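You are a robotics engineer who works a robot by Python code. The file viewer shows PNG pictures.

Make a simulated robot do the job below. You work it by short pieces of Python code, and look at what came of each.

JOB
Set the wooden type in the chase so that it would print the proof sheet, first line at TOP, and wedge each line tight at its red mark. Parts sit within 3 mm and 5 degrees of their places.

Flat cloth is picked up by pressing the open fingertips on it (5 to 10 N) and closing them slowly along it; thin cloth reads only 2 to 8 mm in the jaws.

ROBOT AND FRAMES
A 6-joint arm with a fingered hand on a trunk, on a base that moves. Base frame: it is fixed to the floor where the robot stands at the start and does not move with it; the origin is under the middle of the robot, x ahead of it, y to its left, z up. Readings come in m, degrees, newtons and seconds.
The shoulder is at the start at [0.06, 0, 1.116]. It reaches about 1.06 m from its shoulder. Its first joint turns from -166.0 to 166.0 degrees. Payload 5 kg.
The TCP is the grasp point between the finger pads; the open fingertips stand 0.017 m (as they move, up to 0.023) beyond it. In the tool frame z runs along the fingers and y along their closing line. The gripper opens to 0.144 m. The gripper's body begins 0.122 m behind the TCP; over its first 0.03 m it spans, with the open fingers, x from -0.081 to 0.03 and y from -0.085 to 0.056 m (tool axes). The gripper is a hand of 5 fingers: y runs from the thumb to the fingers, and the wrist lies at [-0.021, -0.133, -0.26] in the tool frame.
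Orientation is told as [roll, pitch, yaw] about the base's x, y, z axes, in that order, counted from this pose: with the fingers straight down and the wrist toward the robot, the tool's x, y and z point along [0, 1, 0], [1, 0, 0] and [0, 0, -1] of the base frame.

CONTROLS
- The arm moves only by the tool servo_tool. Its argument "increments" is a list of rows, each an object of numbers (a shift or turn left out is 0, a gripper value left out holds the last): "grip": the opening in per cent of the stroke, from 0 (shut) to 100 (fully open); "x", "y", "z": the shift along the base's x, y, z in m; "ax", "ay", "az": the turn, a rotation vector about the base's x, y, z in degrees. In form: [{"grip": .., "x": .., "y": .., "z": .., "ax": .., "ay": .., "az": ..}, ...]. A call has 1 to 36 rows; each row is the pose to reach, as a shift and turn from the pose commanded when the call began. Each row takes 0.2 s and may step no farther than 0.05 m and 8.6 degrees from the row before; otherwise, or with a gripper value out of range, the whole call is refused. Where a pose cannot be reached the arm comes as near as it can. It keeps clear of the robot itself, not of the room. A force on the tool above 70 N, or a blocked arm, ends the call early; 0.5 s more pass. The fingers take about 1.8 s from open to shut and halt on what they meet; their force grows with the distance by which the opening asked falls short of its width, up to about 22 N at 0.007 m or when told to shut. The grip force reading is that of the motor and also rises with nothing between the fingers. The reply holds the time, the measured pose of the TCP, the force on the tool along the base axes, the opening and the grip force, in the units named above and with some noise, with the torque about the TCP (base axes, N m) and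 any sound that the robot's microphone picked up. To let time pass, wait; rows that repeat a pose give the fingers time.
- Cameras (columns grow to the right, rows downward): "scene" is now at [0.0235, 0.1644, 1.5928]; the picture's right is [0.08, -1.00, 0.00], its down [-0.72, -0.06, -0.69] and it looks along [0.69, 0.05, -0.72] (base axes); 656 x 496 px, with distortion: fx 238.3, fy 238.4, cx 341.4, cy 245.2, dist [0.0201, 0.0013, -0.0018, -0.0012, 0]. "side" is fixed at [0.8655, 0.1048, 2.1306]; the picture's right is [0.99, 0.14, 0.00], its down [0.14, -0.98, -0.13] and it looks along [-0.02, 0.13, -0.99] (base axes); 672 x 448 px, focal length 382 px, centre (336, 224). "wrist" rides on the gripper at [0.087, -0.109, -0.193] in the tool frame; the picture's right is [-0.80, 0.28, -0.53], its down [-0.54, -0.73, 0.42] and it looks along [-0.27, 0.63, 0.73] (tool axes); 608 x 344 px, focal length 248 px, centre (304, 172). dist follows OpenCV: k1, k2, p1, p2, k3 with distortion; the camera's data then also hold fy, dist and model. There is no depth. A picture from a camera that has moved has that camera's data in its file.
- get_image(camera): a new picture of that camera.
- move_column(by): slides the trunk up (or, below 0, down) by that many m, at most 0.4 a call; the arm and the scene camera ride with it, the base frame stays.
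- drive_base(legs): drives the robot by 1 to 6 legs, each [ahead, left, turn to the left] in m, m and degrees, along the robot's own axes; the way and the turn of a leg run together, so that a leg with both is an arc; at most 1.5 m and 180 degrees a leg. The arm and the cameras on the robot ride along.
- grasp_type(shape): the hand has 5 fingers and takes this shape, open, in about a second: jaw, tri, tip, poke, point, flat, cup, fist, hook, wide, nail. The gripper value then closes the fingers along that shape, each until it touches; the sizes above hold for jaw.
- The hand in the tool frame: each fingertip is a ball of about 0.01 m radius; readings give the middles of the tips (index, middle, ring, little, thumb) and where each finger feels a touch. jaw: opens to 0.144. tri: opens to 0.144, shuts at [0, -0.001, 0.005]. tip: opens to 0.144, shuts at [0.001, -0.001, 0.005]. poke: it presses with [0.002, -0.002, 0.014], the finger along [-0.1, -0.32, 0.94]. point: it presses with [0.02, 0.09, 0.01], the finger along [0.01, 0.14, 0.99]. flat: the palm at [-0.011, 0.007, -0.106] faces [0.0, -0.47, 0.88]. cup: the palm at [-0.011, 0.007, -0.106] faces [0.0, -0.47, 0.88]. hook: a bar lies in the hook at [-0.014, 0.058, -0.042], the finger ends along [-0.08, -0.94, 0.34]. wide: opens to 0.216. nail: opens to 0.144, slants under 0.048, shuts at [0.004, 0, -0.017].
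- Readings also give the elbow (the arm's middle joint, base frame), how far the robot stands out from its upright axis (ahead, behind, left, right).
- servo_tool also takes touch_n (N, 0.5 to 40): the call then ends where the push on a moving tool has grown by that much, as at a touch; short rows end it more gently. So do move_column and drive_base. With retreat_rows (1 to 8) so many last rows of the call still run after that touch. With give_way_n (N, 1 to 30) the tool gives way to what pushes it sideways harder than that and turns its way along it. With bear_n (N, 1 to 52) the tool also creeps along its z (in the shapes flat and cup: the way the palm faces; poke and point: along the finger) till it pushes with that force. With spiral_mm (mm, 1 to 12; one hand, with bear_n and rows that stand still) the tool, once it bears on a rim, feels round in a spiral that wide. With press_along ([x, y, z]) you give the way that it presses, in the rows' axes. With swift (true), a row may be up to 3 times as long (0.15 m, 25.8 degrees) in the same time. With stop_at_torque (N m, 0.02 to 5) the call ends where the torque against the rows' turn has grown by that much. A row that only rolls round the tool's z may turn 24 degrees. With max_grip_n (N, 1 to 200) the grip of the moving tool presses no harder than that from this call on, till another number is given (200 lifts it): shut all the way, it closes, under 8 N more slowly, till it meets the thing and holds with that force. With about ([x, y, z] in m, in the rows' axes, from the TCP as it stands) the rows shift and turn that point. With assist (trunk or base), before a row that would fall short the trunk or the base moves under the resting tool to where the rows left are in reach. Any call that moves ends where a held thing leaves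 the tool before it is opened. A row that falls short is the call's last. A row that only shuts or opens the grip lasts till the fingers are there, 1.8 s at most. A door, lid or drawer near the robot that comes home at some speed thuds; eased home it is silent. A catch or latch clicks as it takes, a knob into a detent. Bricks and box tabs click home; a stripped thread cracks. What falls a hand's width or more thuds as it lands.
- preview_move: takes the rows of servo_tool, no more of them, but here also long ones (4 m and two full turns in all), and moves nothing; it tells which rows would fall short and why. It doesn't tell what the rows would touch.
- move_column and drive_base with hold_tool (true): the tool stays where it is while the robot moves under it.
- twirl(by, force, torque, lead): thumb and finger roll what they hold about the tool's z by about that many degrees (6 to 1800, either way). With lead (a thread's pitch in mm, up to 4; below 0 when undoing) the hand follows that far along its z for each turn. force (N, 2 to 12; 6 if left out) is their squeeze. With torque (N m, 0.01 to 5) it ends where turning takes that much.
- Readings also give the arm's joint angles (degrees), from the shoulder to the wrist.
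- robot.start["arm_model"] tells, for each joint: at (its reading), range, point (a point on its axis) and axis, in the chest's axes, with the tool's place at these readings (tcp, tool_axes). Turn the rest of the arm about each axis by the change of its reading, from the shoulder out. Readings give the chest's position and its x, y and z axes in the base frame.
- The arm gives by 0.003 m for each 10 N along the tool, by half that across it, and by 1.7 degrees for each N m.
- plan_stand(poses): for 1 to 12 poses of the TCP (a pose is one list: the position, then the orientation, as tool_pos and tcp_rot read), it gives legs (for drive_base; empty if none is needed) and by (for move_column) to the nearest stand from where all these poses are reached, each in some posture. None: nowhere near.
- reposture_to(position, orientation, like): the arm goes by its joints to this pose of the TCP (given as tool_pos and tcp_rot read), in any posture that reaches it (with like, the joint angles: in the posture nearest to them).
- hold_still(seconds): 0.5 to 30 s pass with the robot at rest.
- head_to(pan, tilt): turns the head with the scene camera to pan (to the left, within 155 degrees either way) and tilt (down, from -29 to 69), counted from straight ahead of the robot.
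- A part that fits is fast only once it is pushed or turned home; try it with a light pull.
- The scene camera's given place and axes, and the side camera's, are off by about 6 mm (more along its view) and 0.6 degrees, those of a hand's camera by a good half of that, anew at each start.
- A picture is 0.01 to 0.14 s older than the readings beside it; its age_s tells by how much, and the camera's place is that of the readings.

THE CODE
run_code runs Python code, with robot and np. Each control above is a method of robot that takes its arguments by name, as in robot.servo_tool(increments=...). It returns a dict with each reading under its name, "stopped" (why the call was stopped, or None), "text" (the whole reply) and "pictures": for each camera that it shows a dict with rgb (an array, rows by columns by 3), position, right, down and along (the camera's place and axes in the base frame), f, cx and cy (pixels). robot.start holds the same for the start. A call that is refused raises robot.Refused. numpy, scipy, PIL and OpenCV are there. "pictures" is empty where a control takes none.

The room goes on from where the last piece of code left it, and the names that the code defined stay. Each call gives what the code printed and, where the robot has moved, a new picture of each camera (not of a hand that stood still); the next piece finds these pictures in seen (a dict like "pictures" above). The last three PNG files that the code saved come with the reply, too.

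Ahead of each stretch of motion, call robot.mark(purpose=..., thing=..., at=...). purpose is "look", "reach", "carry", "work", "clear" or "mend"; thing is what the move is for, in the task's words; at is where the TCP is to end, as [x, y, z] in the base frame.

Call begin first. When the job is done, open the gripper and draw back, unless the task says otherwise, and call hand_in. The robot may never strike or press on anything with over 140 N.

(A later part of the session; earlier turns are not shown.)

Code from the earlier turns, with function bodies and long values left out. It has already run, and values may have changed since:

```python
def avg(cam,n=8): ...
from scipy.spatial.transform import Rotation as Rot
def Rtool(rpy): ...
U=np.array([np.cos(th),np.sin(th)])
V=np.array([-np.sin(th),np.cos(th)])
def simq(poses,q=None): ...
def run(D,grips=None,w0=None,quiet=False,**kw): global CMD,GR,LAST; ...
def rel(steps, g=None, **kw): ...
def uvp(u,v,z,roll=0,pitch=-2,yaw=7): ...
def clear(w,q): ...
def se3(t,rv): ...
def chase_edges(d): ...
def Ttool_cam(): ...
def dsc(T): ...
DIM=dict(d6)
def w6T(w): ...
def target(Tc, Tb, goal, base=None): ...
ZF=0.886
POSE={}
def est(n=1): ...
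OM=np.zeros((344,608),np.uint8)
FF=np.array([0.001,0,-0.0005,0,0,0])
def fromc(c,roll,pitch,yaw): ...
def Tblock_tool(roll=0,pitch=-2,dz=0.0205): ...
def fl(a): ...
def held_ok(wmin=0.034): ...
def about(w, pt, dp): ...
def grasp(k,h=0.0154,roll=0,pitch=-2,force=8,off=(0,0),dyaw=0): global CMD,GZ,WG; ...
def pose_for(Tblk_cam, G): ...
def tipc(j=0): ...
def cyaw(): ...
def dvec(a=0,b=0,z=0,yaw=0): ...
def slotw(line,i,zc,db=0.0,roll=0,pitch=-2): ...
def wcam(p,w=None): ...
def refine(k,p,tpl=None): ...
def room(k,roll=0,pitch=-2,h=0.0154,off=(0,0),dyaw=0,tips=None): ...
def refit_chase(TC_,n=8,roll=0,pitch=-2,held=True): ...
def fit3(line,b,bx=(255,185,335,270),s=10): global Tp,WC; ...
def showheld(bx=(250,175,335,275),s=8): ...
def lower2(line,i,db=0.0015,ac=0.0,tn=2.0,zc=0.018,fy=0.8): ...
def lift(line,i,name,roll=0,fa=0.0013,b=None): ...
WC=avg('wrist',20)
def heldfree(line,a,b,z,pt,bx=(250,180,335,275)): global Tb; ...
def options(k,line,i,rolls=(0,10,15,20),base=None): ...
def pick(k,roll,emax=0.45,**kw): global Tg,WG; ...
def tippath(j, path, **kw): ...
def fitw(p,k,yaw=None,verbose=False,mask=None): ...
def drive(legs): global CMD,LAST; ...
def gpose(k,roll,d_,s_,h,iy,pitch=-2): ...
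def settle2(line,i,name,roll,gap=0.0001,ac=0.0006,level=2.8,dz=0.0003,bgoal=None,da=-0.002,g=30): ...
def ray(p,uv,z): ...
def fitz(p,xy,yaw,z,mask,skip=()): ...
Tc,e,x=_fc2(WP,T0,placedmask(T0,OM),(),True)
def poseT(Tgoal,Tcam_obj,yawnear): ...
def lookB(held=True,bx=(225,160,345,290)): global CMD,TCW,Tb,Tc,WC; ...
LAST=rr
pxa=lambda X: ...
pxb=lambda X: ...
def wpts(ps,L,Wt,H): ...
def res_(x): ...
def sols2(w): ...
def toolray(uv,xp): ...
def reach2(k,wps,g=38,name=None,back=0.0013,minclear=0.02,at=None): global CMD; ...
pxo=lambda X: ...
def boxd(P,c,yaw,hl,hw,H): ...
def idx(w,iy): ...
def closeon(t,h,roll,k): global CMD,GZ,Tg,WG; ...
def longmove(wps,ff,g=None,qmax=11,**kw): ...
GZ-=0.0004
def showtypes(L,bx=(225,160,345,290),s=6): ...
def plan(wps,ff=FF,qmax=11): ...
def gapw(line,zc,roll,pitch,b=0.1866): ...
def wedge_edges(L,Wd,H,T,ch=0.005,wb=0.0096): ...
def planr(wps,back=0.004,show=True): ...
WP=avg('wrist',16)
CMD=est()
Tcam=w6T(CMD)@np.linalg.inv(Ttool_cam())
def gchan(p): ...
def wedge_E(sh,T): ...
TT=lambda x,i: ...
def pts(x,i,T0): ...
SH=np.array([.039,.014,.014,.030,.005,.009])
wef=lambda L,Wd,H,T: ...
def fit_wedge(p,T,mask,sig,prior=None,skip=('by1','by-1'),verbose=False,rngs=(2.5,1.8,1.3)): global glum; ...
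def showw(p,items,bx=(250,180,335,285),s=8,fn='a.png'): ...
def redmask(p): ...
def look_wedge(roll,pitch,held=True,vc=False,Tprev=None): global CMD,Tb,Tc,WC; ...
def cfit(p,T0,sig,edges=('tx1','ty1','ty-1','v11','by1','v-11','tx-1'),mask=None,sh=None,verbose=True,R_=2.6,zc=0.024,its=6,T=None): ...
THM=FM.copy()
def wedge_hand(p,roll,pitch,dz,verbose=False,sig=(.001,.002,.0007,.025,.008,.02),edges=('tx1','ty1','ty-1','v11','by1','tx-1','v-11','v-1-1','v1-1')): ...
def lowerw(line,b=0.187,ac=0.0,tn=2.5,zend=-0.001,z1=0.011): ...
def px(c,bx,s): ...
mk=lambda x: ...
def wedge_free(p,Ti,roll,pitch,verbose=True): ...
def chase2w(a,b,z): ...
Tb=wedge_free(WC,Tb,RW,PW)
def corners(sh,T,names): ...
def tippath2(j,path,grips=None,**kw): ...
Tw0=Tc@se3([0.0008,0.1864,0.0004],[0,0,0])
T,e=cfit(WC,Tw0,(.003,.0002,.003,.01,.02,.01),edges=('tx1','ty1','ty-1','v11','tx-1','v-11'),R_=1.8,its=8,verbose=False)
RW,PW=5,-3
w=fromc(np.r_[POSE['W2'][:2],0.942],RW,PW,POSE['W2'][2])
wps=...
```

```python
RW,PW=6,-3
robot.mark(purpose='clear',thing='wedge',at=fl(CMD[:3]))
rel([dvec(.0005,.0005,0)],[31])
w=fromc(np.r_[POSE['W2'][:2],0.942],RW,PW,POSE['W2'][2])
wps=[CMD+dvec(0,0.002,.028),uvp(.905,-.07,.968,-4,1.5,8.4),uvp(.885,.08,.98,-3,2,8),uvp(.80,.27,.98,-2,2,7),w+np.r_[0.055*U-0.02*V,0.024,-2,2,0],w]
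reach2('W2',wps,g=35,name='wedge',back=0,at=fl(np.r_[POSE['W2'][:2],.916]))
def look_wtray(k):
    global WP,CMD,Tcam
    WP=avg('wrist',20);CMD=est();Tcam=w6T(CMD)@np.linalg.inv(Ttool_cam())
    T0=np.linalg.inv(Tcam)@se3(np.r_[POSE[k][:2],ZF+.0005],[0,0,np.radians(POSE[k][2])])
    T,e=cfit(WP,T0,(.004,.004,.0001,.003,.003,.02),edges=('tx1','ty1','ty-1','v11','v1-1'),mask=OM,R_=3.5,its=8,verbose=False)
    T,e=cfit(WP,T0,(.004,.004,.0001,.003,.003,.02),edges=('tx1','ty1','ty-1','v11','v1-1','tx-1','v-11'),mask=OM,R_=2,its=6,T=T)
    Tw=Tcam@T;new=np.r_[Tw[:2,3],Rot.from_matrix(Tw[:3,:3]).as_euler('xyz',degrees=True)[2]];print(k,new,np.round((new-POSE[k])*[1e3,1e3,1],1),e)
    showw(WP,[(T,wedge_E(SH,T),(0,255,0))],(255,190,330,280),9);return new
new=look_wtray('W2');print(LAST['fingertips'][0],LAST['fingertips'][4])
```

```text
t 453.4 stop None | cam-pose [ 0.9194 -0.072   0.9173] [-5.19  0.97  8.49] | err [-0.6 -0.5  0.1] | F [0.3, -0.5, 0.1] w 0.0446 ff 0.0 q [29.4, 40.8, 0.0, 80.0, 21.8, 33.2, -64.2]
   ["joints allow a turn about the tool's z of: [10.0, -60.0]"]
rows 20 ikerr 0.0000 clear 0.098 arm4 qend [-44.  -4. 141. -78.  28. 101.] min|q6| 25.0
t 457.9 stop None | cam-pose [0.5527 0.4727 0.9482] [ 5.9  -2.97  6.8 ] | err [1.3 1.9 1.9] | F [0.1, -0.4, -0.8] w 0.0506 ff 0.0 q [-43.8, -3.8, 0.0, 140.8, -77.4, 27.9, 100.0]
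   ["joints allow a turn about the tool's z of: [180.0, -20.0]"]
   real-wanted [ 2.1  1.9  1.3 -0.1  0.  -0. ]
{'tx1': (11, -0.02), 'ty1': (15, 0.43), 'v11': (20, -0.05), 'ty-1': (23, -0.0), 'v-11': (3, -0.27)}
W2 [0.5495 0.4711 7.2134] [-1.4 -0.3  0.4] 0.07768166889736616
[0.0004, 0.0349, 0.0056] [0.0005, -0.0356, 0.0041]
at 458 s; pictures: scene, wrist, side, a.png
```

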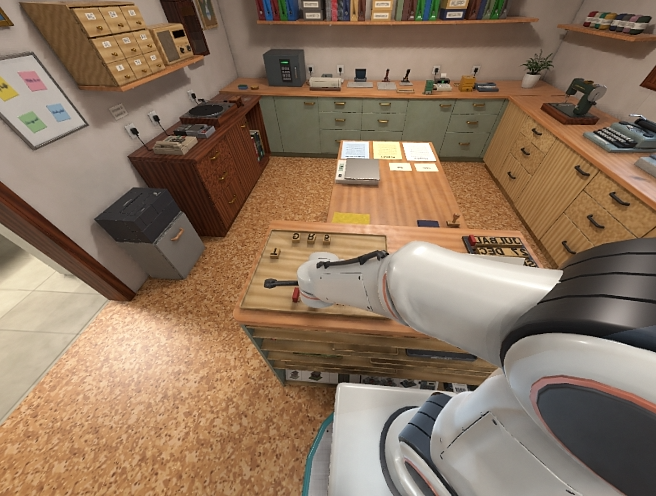

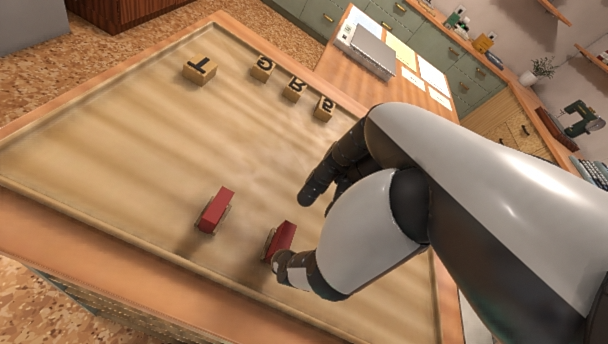

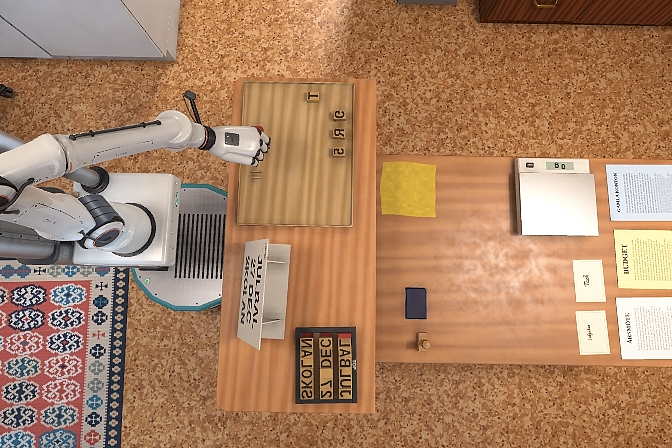

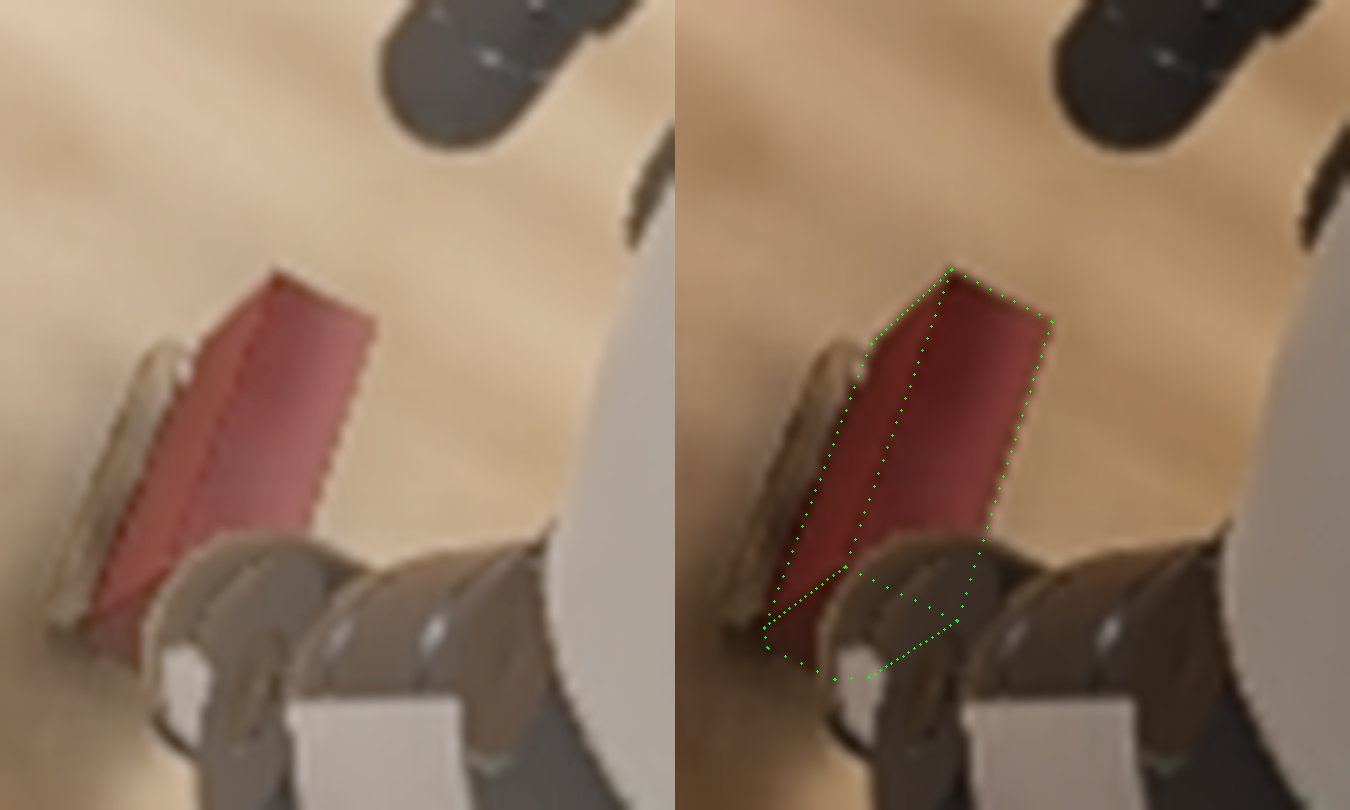

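```python
POSE['W2']=np.array([0.5499,0.4712,7.0])
grasp('W2',h=0.0253,roll=RW,pitch=PW,force=12,off=(0.0022,0.0007))
held_ok(0.030);print(GZ-ZF)
WD=(.0386,.014,.030)
def wedge_hand(p,roll,pitch,dz,verbose=True):
    # the wedge in the pinch; its place along the pinch comes mostly from the fingertips
    Tn=Ttool_cam()@Tblock_tool(roll,pitch,dz)
    T,e=cfit(p,Tn,(.002,.002,.0007,.02,.008,.02),edges=('tx1','ty1','ty-1','v11','by1','v1-1'),mask=THM,verbose=False)
    T,e=cfit(p,Tn,(.002,.002,.0007,.02,.008,.02),edges=('tx1','ty1','ty-1','v11','by1','v1-1'),mask=THM,R_=1.8,T=T,verbose=verbose)
    print('wedge in hand vs nominal',*dsc(np.linalg.inv(Tn)@T),'res',round(e,2));return T,e
WG=avg('wrist',20);Tg,e=wedge_hand(WG,RW,PW,GZ-ZF-.0005)
showw(WG,[(Tg,wedge_E(SH,Tg),(0,255,0))],(260,190,325,265),11)
```

```text
t 461.2 stop None | cam-pose [0.549  0.4704 0.9156] [ 6.   -3.    6.75] | err [-1.  -1.  -0.4] | F [-0.8, 1.5, 1.8] w 0.0351 ff 12.5 q [-43.8, 0.4, 0.0, 142.6, -90.2, 26.2, 115.0]
   ['touch: [[0.0008, 0.0207, 0.0057], -, -, -, [-0.0004, -0.0187, 0.0042]]', "joints allow a turn about the tool's z of: [180.0, -10.0]"]
   at grasp real-wanted [-1.1 -1.5 -1.1 -0.   0.1 -0.2]
   tips [0.0008, 0.0275, 0.0055] [0.0003, -0.0266, 0.0039]
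0.029556946308912035
{'tx1': (11, 0.07), 'ty1': (32, -0.05), 'by1': (30, -0.07), 'v11': (20, 0.12), 'ty-1': (31, -0.0)}
wedge in hand vs nominal [ 0.88 -0.2   0.05] [-0.21 -0.05  0.45] res 0.09
at 461 s; pictures: scene, wrist, side, a.png
```

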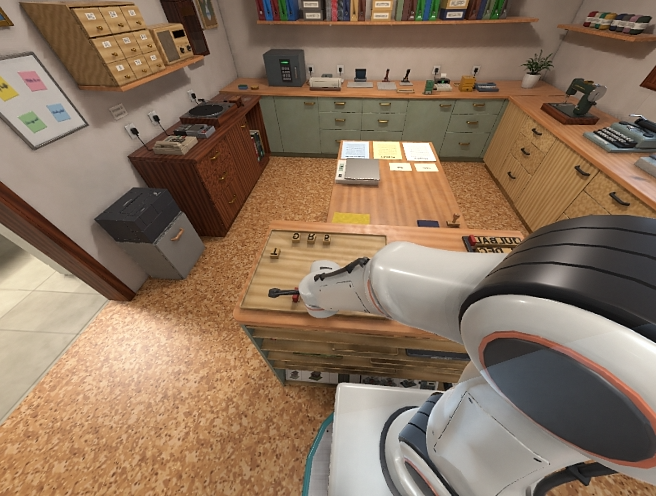

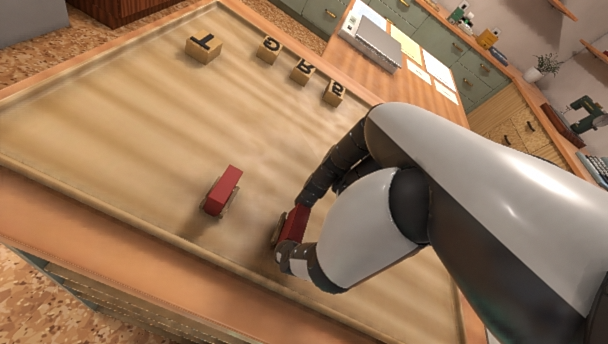

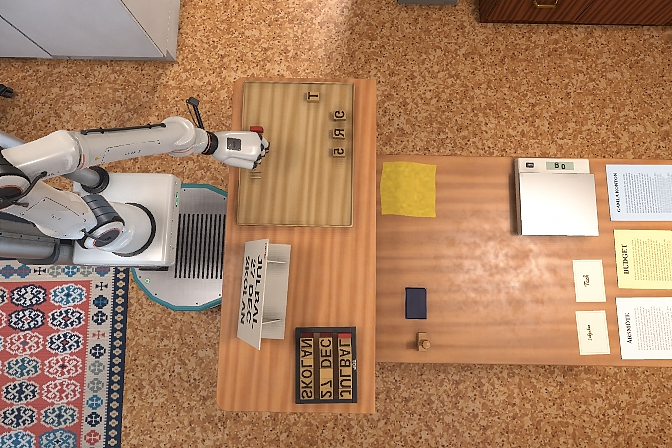

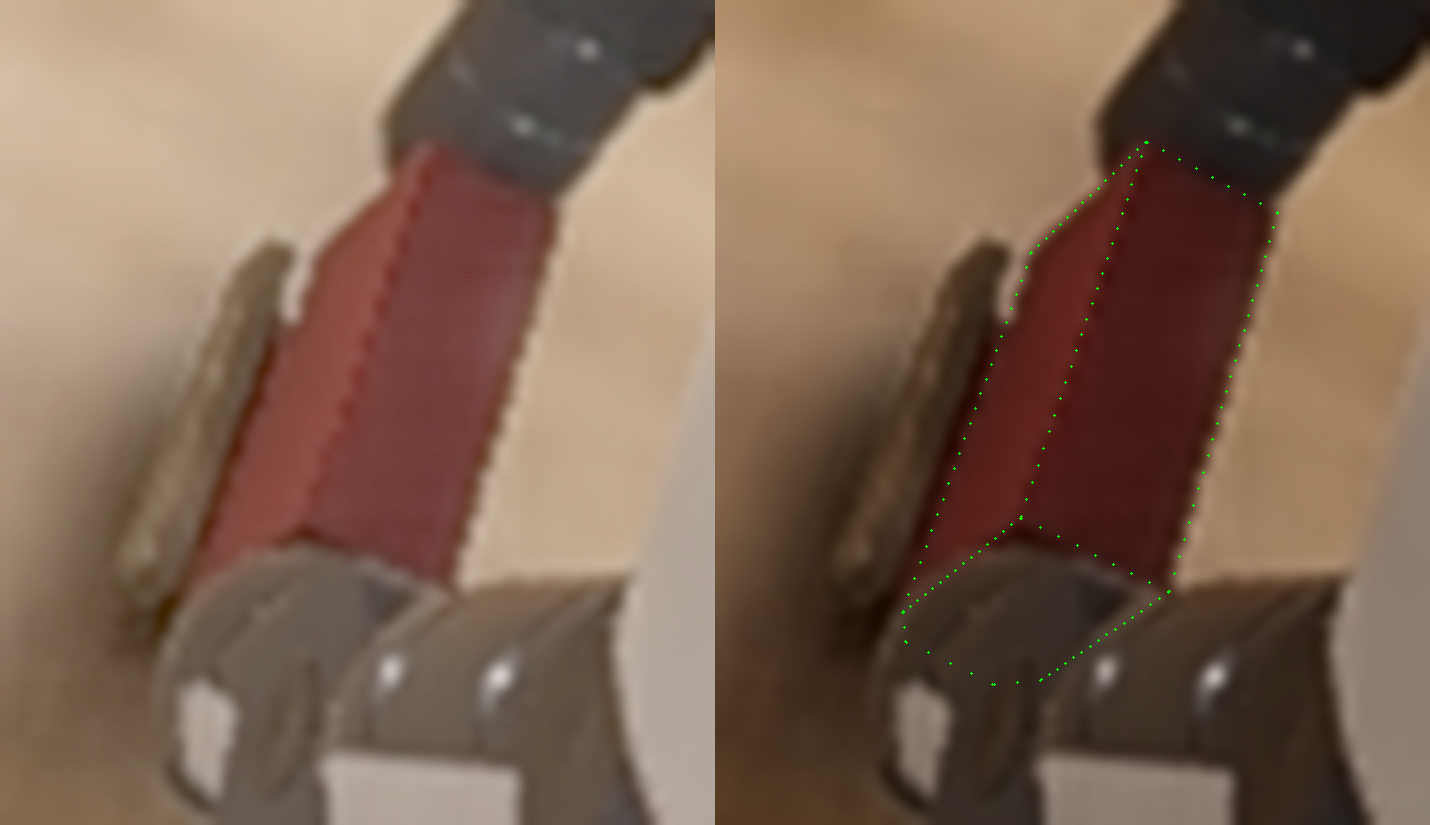

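```python
w=gapw(1,0.8877+0.0248+0.0155,RW,PW,b=0.1925)+dvec(0.0008,0,0)
pre=[CMD+[0,0,.034,0,0,0],uvp(.69,.365,.975,3,0,7),uvp(.81,.25,.98,-1,2,7),uvp(.885,.03,.975,2,1,8),uvp(.868,-.11,.96,5,-1.5,8.6)]
D,Q=plan(pre+[w+dvec(0.003,0.022,0.012),w]);print(np.abs(Q[:,4]).min())
robot.mark(purpose='carry',thing='wedge',at=fl(gapw(1,0.9115,RW,PW)))
longmove(pre+[w+dvec(0.003,0.022,0.012),w],FF)
assert not LAST['stopped']
def look_w(line,roll,pitch,vc=False):
    global Tb
    look_wedge(roll,pitch,held=False,vc=vc)
    Tb,e=wedge_hand(WC,roll,pitch,GZ-ZF-.0005);Q=np.linalg.inv(Tc)@Tb
    t0,t4=tipc(0),tipc(4);m=(t0+t4)/2
    print('held in chase',*dsc(Q),'| a rel line: fit %.2f, tips %.2f'%(Q[0,3]*1e3+58*line,m[0]+58*line-Q[0,2]*(m[2]-Q[2,3]*1e3)),np.round(t0,1),np.round(t4,1))
    showw(WC,[(Tb,wedge_E(SH,Tb),(0,255,0)),(Tc,chase_edges(DIM),(0,255,255))],(245,165,335,280),8)
look_w(1,RW,PW,vc=True)
```

```text
22 ik 0.0000 [(0.132, 'hand'), (0.117, 'hand'), (0.105, 'arm4'), (0.097, 'arm4'), (0.096, 'arm4'), (0.102, 'arm4'), (0.106, 'arm4'), (0.104, 'arm4'), (0.097, 'arm4'), (0.088, 'arm4'), (0.077, 'arm4'), (0.055, 'arm4'), (0.042, 'arm4'), (0.04, 'arm4')] [ 37.  35.  89.  40.  43. -86.]
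23.77449648229436
rows 22 ikerr 0.0000 clear 0.040 arm4 qend [ 37.  35.  89.  40.  43. -86.] min|q6| 24.0
t 466.8 stop None | cam-pose [ 0.8604 -0.0807  0.9336] [ 6.06 -3.11  8.78] | err [ 1.7 -2.5  0.3] | F [0.2, -0.1, 0.0] w 0.035 ff 12.2 q [37.5, 35.5, 0.0, 88.7, 39.9, 43.5, -85.8]
   ['touch: [[0.0016, 0.0208, 0.0044], -, -, -, [0.0, -0.0185, 0.0049]]', "joints allow a turn about the tool's z of: [20.0, -70.0]"]
   real-wanted [ 0.3 -2.2  0.3  0.  -0.  -0. ]
{'of': (5, -0.17), 'or': (7, 0.09), 'sn1': (1, 0.71), 'sl1': (2, -0.54), 'sr1': (2, -0.46), 'il2': (13, 0.19), 'in': (1, -0.84), 'on': (6, 0.07)}
chase res 0.19 vs known [-0.84  1.37  1.25] [-0.17  0.03  0.05]
{'tx1': (11, 0.03), 'ty1': (27, -0.01), 'by1': (32, 0.06), 'v11': (20, 0.04), 'ty-1': (31, -0.12)}
wedge in hand vs nominal [0.64 0.76 0.2 ] [ 1.26 -0.01  0.87] res 0.08
held in chase [-55.74 189.66  15.34] [ 1.46 -0.06  0.8 ] | a rel line: fit 2.26, tips 1.73 [-29.2 189.6  40.2] [-83.3 189.   38.9]
at 467 s; pictures: scene, wrist, side, a.png
```

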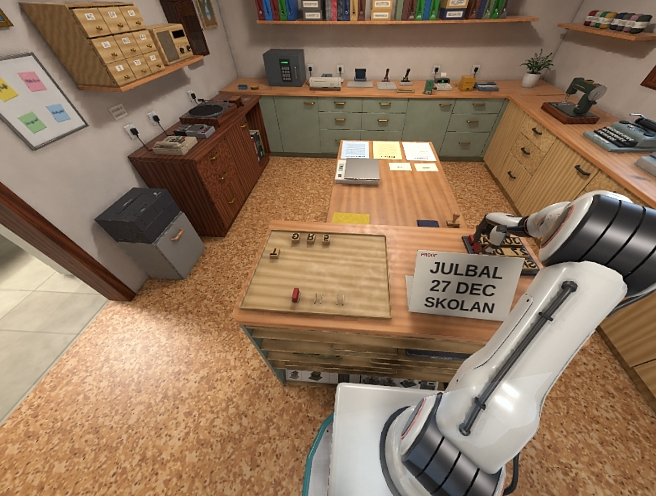

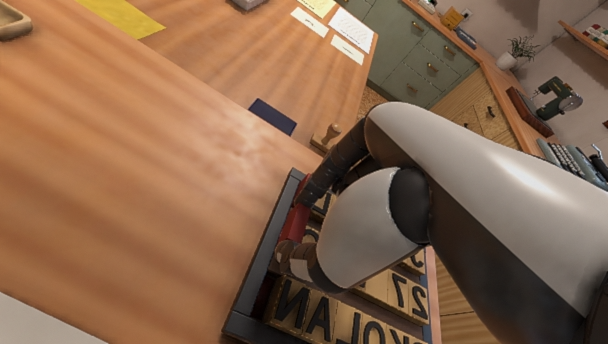

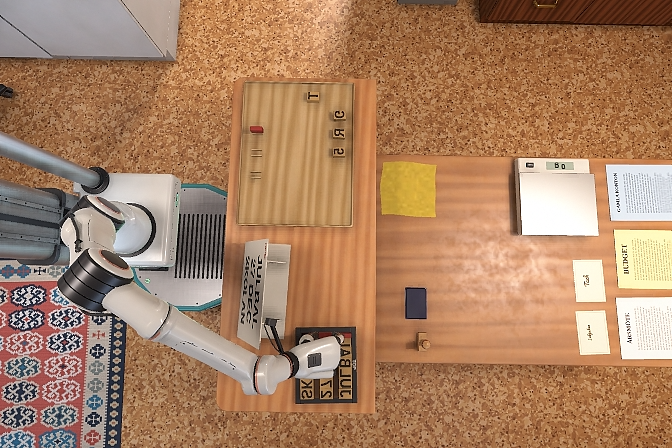

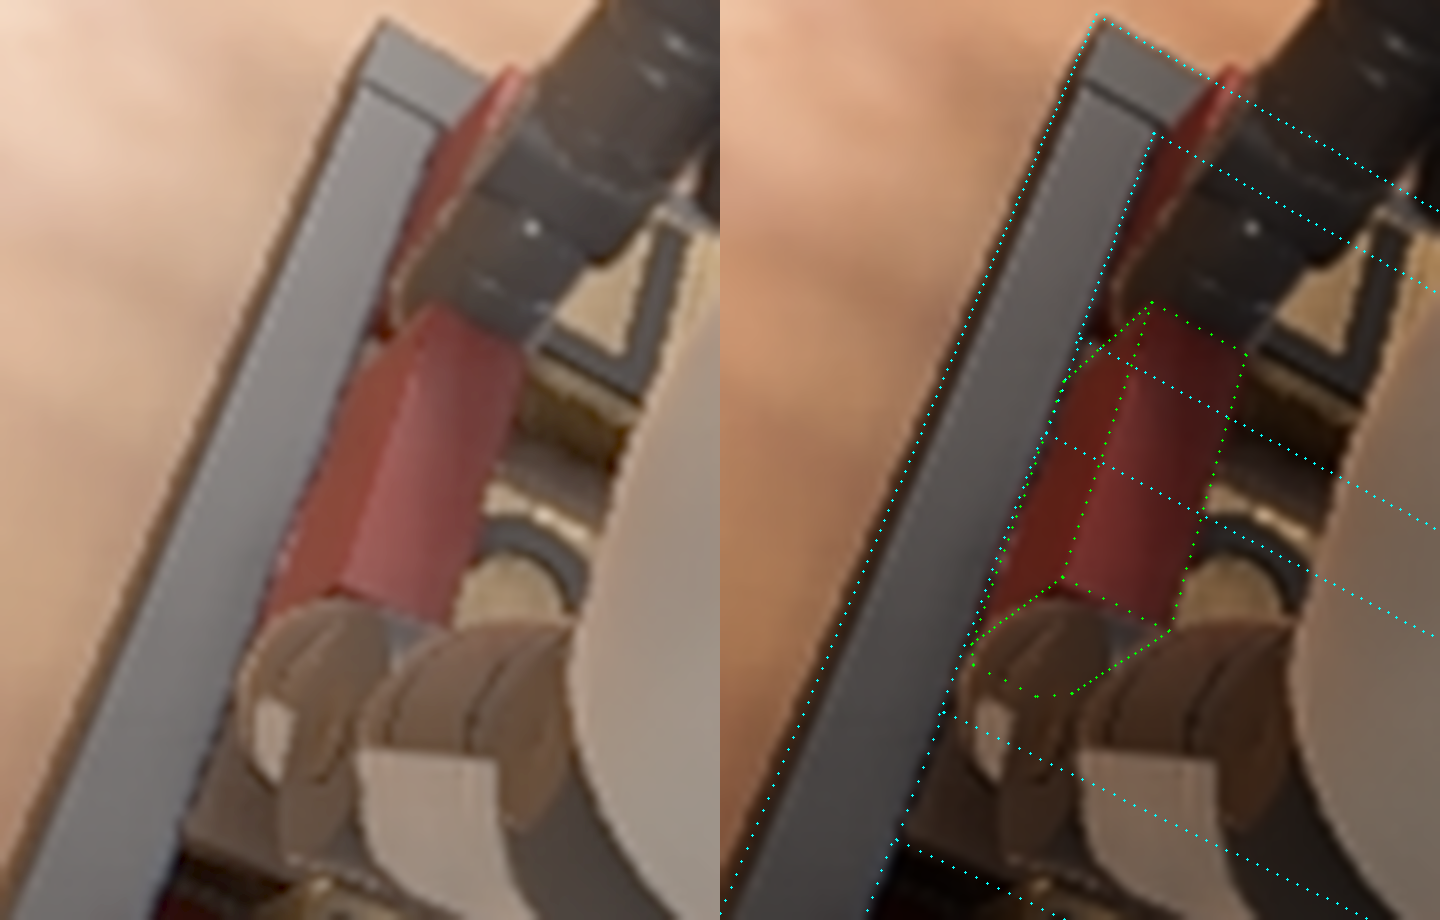

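```python
def stepw(line,b,ac,zs,tn=2.5,lead=(0.6,1)):
    Q=np.linalg.inv(Tc)@Tb;e=Rot.from_matrix(Q[:3,:3]).as_euler('xyz')
    G=np.eye(4);G[:3,:3]=Rot.from_euler('xyz',[0.5*e[0],e[1],0.3*e[2]]).as_matrix();G[:3,3]=[-0.058*line+ac,b,Q[2,3]]
    d=target(Tc,Tb,G)-CMD;print('   shift',np.round(d*[1e3,1e3,1e3,1,1,1],1))
    D=[CMD+d*(lead[j] if j<len(lead) else 1)+[0,0,z-Q[2,3],0,0,0] for j,z in enumerate(zs)]
    return run(np.array(D),touch_n=tn)
stepw(1,0.1869,0.0021,[.0135,.0113,.0098])
look_w(1,RW,PW,vc=True)
```

```text
shift [ 0.2 -2.4  0.  -0.7 -0.  -0.5]
t 467.7 stop None | cam-pose [ 0.8598 -0.081   0.9291] [ 5.71 -2.99  8.19] | err [-0.3  1.7  1.5] | F [-0.4, -0.8, -0.1] w 0.035 ff 12.1 q [37.4, 35.8, 0.0, 89.1, 40.6, 42.2, -85.8]
   ['touch: [[0.0006, 0.0205, 0.0052], -, -, -, [0.0002, -0.0187, 0.0055]]', "joints allow a turn about the tool's z of: [20.0, -70.0]"]
{'of': (6, -0.17), 'or': (6, 0.09), 'sn1': (1, -1.01), 'sl1': (1, -0.54), 'sr1': (2, -0.52), 'il2': (13, 0.17), 'in': (3, -0.89), 'on': (6, 0.32)}
chase res 0.23 vs known [-0.57  2.44  1.53] [-0.13  0.03  0.06]
{'tx1': (11, 0.04), 'ty1': (31, -0.11), 'by1': (32, 0.08), 'v11': (20, 0.03), 'ty-1': (31, -0.16)}
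wedge in hand vs nominal [0.53 0.89 0.27] [1.57 0.   0.7 ] res 0.1
held in chase [-56.16 188.21   9.97] [ 1.4  -0.02  0.09] | a rel line: fit 1.84, tips 1.42 [-29.5 188.   34.8] [-83.6 187.9  33.5]
at 468 s; pictures: scene, wrist, side, a.png
```

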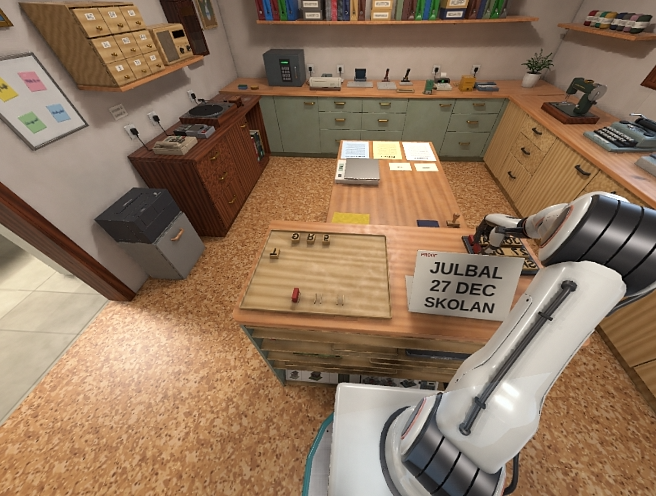

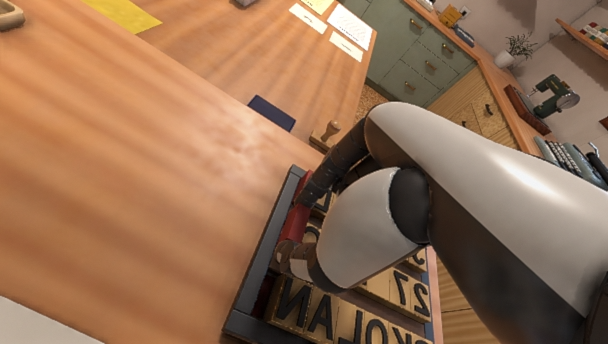

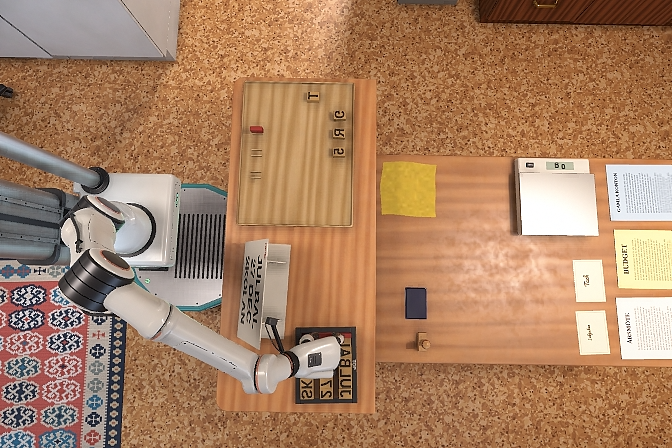

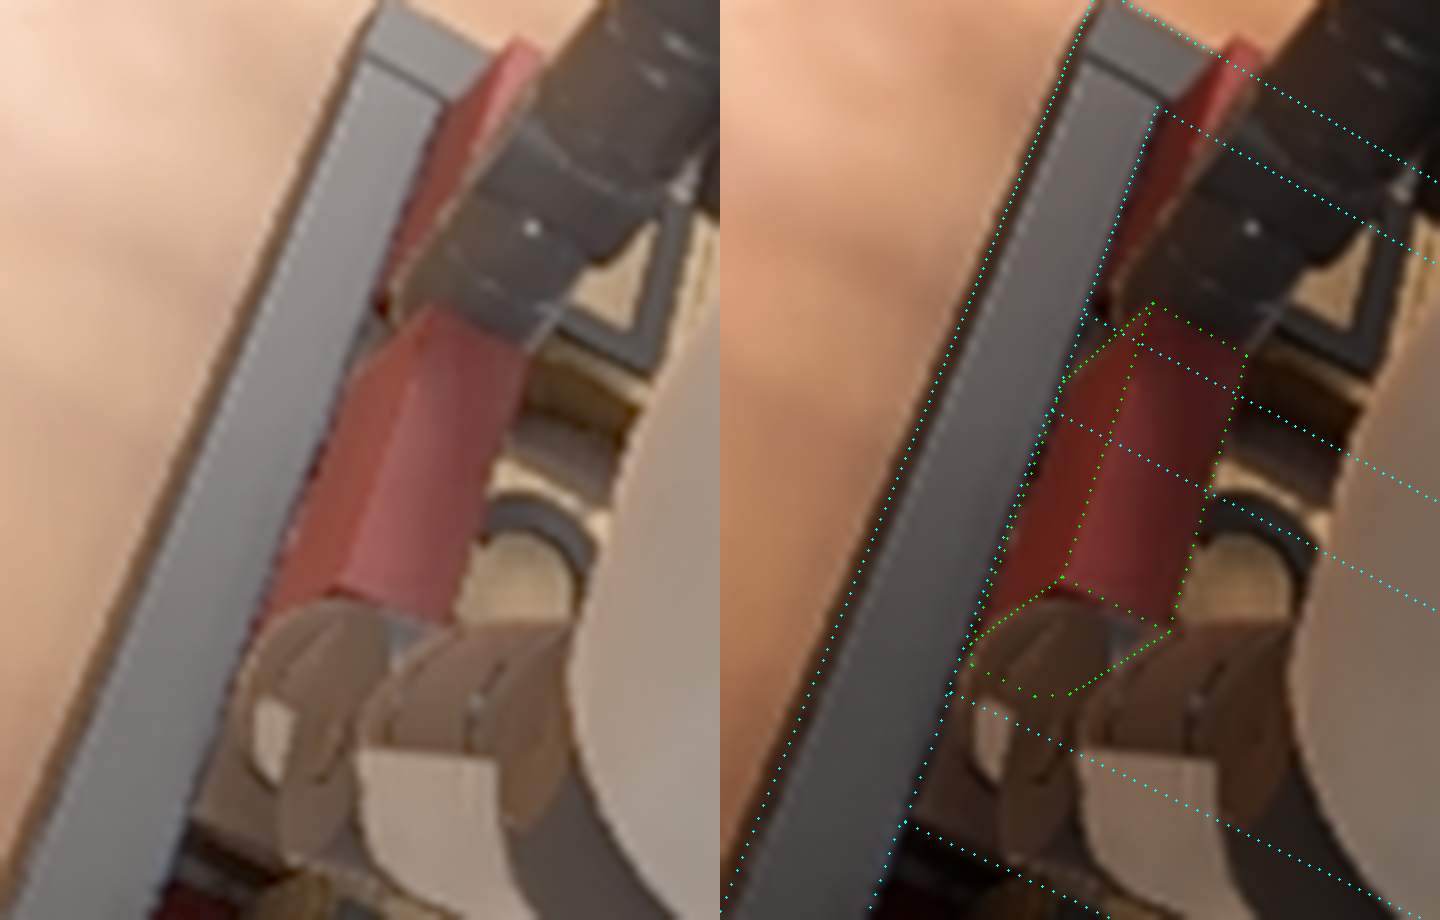

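```python
robot.mark(purpose='work',thing='wedge',at=fl(CMD[:3]+[0,0,-.01]))
stepw(1,0.1865,0.0017,[.009,.0075,.006,.0045,.003,.0015,0.0],tn=3.5,lead=(0.8,1))
look_w(1,RW,PW);print(LAST['wrist_torque'])
```

```text
shift [ 0.1 -1.4  0.  -0.7 -0.  -0. ]
t 469.5 stop None | cam-pose [ 0.8589 -0.0821  0.9179] [ 4.97 -2.92  8.32] | err [-1.1  0.1 -0.1] | F [1.1, -0.6, 0.7] w 0.0352 ff 11.8 q [37.3, 36.1, 0.0, 89.8, 42.0, 40.7, -87.0]
   ['touch: [[0.0008, 0.0215, 0.0051], -, -, -, [0.0002, -0.0194, 0.005]]', "joints allow a turn about the tool's z of: [20.0, -70.0]"]
chase res 0.12 vs known [-1.24  1.64  0.51] [-0.1   0.1   0.05]
{'tx1': (11, 0.04), 'ty1': (26, 0.09), 'by1': (31, 0.02), 'v11': (20, 0.07), 'ty-1': (31, -0.2)}
wedge in hand vs nominal [0.7  0.28 0.29] [ 0.45 -0.01  0.57] res 0.1
held in chase [-56.41 186.52   0.98] [-0.5  -0.02  0.01] | a rel line: fit 1.59, tips 1.01 [-29.9 187.3  25.8] [-84.1 187.1  24.5]
[0.03, -0.02, 0.03]
at 470 s; pictures: scene, wrist, side, a.png
```

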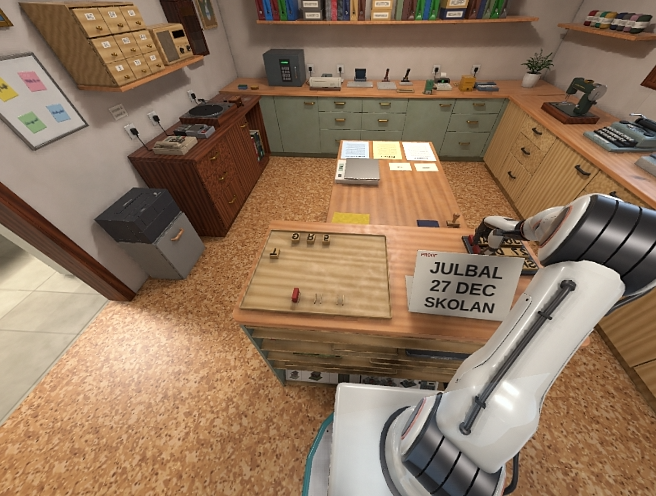

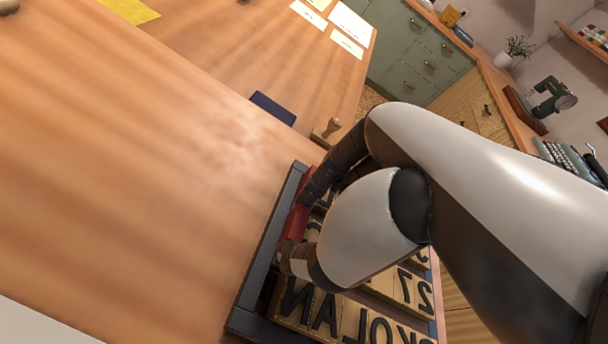

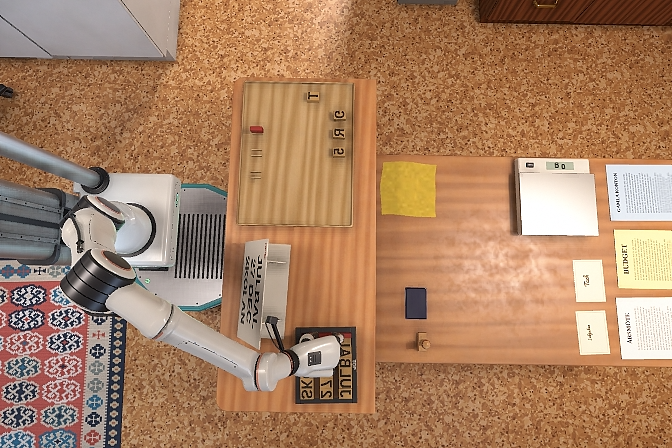

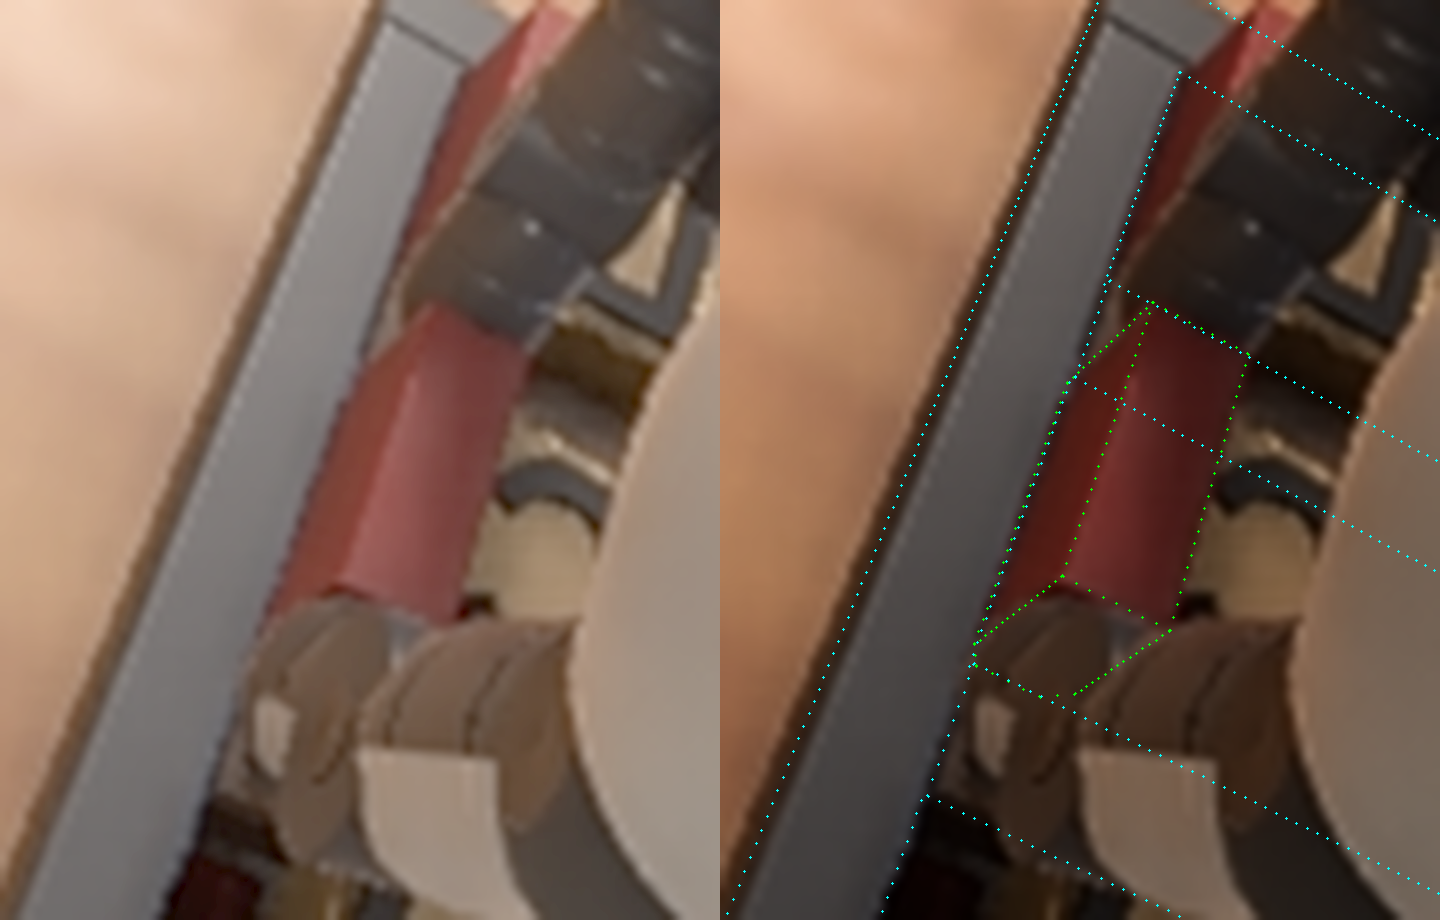

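```python
rel([dvec(0,-.0003,-z) for z in(.002,.004,.006,.008,.010,.012,.0135,.0135)],[0]*8,touch_n=18,max_grip_n=22)
look_w(1,RW,PW);print(LAST['wrist_torque'])
```

```text
t 471.5 stop None | cam-pose [ 0.8601 -0.0846  0.9142] [ 4.79 -4.17  8.32] | err [ 0.9 -1.9  9.8] | F [-4.0, 1.2, 15.1] w 0.0336 ff 22.6 q [37.6, 36.7, 0.0, 90.2, 45.3, 40.0, -90.3]
   ['touch: [[0.0016, 0.0291, 0.0039], -, -, -, [0.0003, -0.0195, 0.004]]', "joints allow a turn about the tool's z of: [20.0, -70.0]", 'heard: snap']
chase res 0.15 vs known [-1.34  1.06  1.1 ] [-0.09  0.08  0.05]
{'tx1': (11, 0.04), 'ty1': (30, 0.07), 'by1': (31, 0.03), 'v11': (20, 0.08), 'ty-1': (31, -0.21)}
wedge in hand vs nominal [0.02 0.7  0.25] [ 1.04 -0.01  0.72] res 0.13
held in chase [-55.58 185.36  -3.38] [-0.04 -1.18  0.2 ] | a rel line: fit 2.42, tips 2.10 [-29.8 186.3  20.8] [-83.  185.5  19.6]
[0.09, -0.48, 0.05]
at 472 s; pictures: scene, wrist, side, a.png
```

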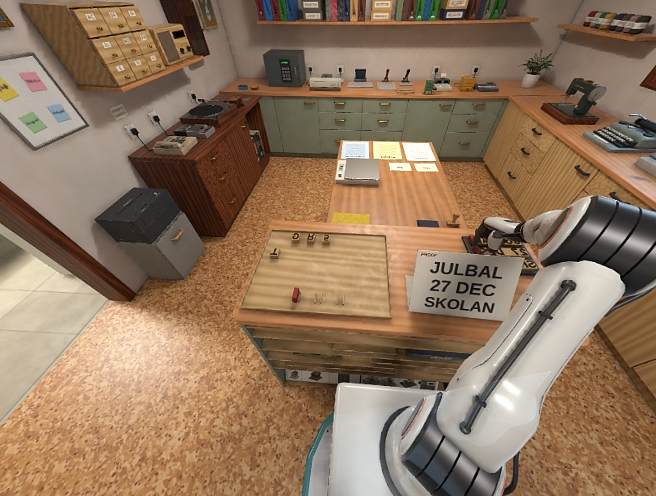

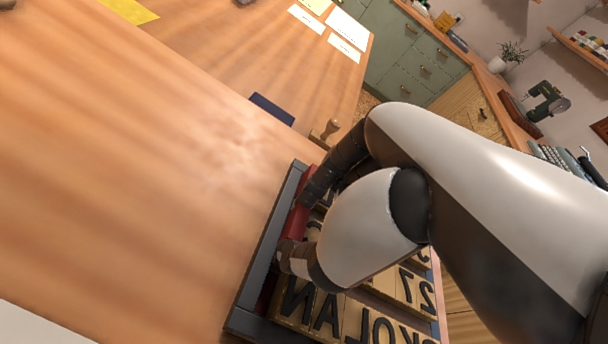

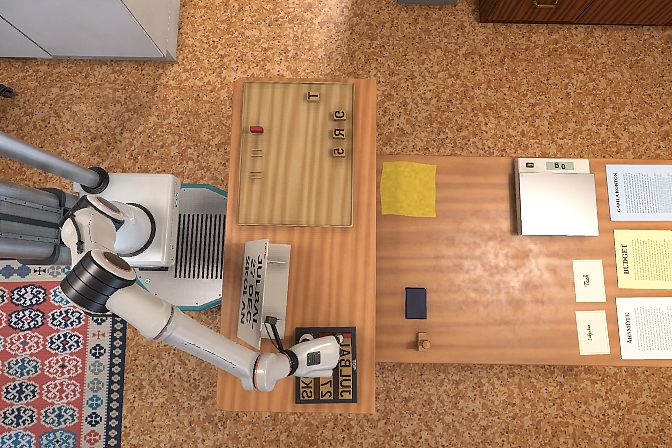

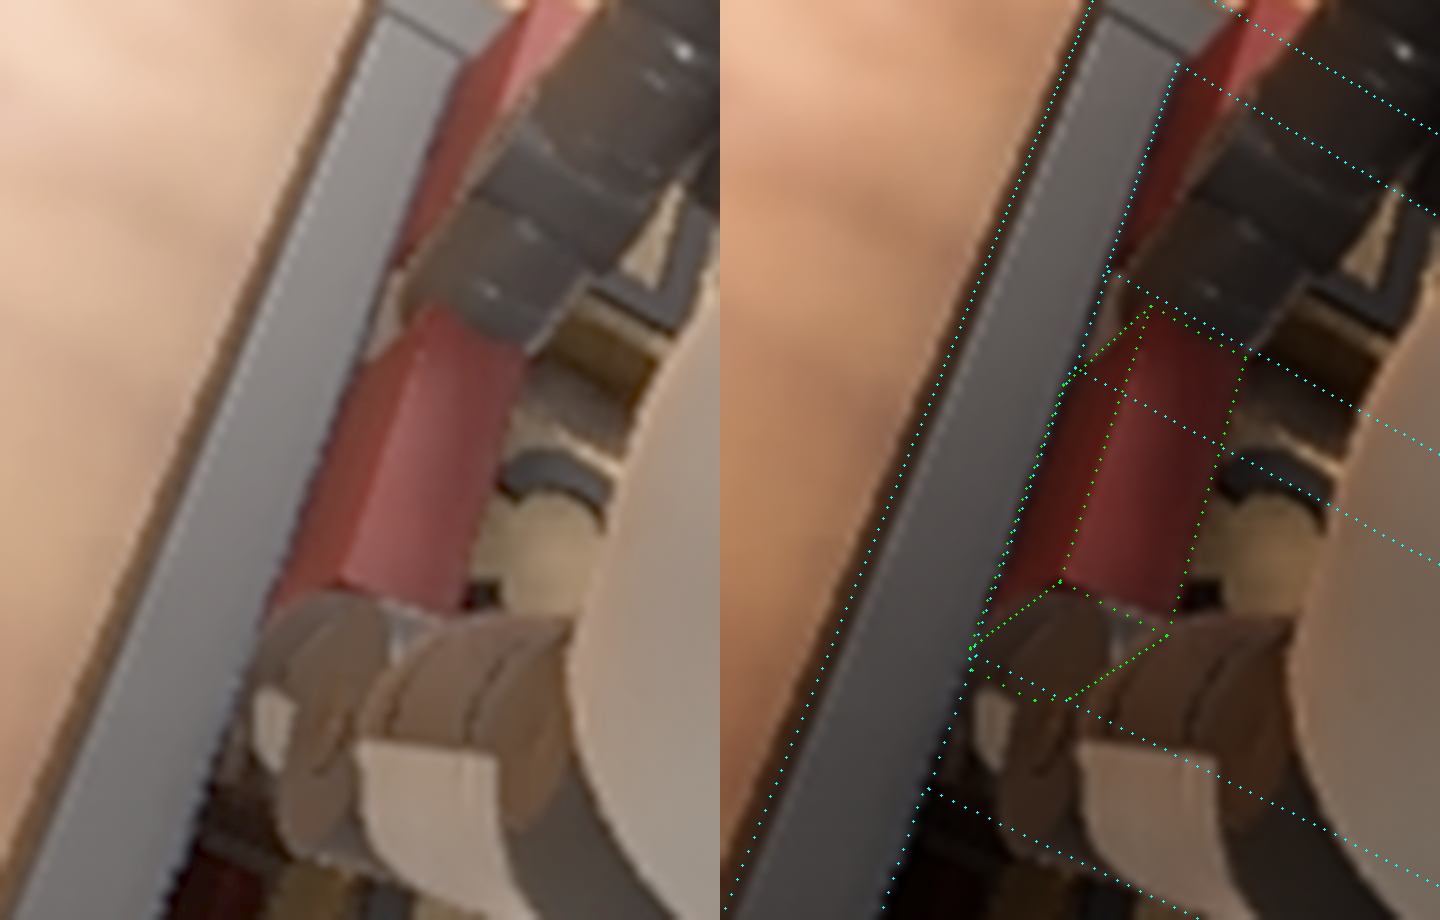

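```python
rel([dvec(0,0,z) for z in(.004,.008,.0112)],[0]*3,max_grip_n=9)
print(LAST['contact_force'])
rel([dvec(0,0,z) for z in(.001,.002,.003,.004,.005,.005)],None,touch_n=2.8)
look_wedge(RW,PW,held=False);print(tipc(0),tipc(4))
def seated(line,ac=0.0008,bx=(255,175,330,275),mask=None,edges=('tx1','ty1','ty-1','v11')):
    Tw0=Tc@se3([ac-0.058*line,0.1864,0.0],[0,0,0])
    T,e=cfit(WC,Tw0,(.003,.0002,.003,.005,.01,.01),edges=edges,R_=1.8,its=8,verbose=False,mask=mask);print('seated',dsc(np.linalg.inv(Tc)@T),round(e,2))
    showw(WC,[(Tw0,wedge_E(SH,Tw0),(0,255,0)),(Tc,chase_edges(DIM),(0,255,255))],bx,9)
seated(1,mask=THM)
```

```text
t 472.6 stop None | cam-pose [ 0.8596 -0.0832  0.9155] [ 4.9  -3.39  8.35] | err [-0.7  1.2 -9.9] | F [1.2, -1.3, -1.6] w 0.0336 ff 9.8 q [37.4, 36.4, 0.0, 90.0, 43.3, 40.3, -88.4]
   ['touch: [[-0.0001, 0.0297, 0.0046], -, -, -, [-0.0001, -0.018, 0.0054]]', "joints allow a turn about the tool's z of: [20.0, -70.0]", 'heard: pop']
[1.2, -1.3, -1.6]
t 473.7 stop stopped in row 3: the force on the tool changed by as much as was asked; the commanded pose now lies on the row's line, as far along as the tool got | cam-pose [ 0.8595 -0.0833  0.9157] [ 4.96 -3.51  8.18] | err [ -0.8   1.1 -14.7] | F [0.4, -1.3, -0.5] w 0.0351 ff 8.7 q [37.4, 36.4, 0.0, 90.1, 43.7, 40.2, -88.5]
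   ['touch: [[0.0005, 0.0274, 0.0039], -, -, -, [-0.0007, -0.0182, 0.0044]]', "joints allow a turn about the tool's z of: [20.0, -70.0]", "stopped in row 3: the force on the tool changed by as much as was asked; the commanded pose now lies on the row's line, as far along as the tool got"]
chase res 0.21 vs known [-1.35  1.91  1.26] [-0.11  0.1   0.07]
[-28.4004 186.576   22.7338] [-83.6047 185.7547  20.8836]
seated (array([-58.63, 186.41,   0.59]), array([ 0.  , -0.03,  0.04])) 0.1
at 474 s; pictures: scene, wrist, side, a.png
```

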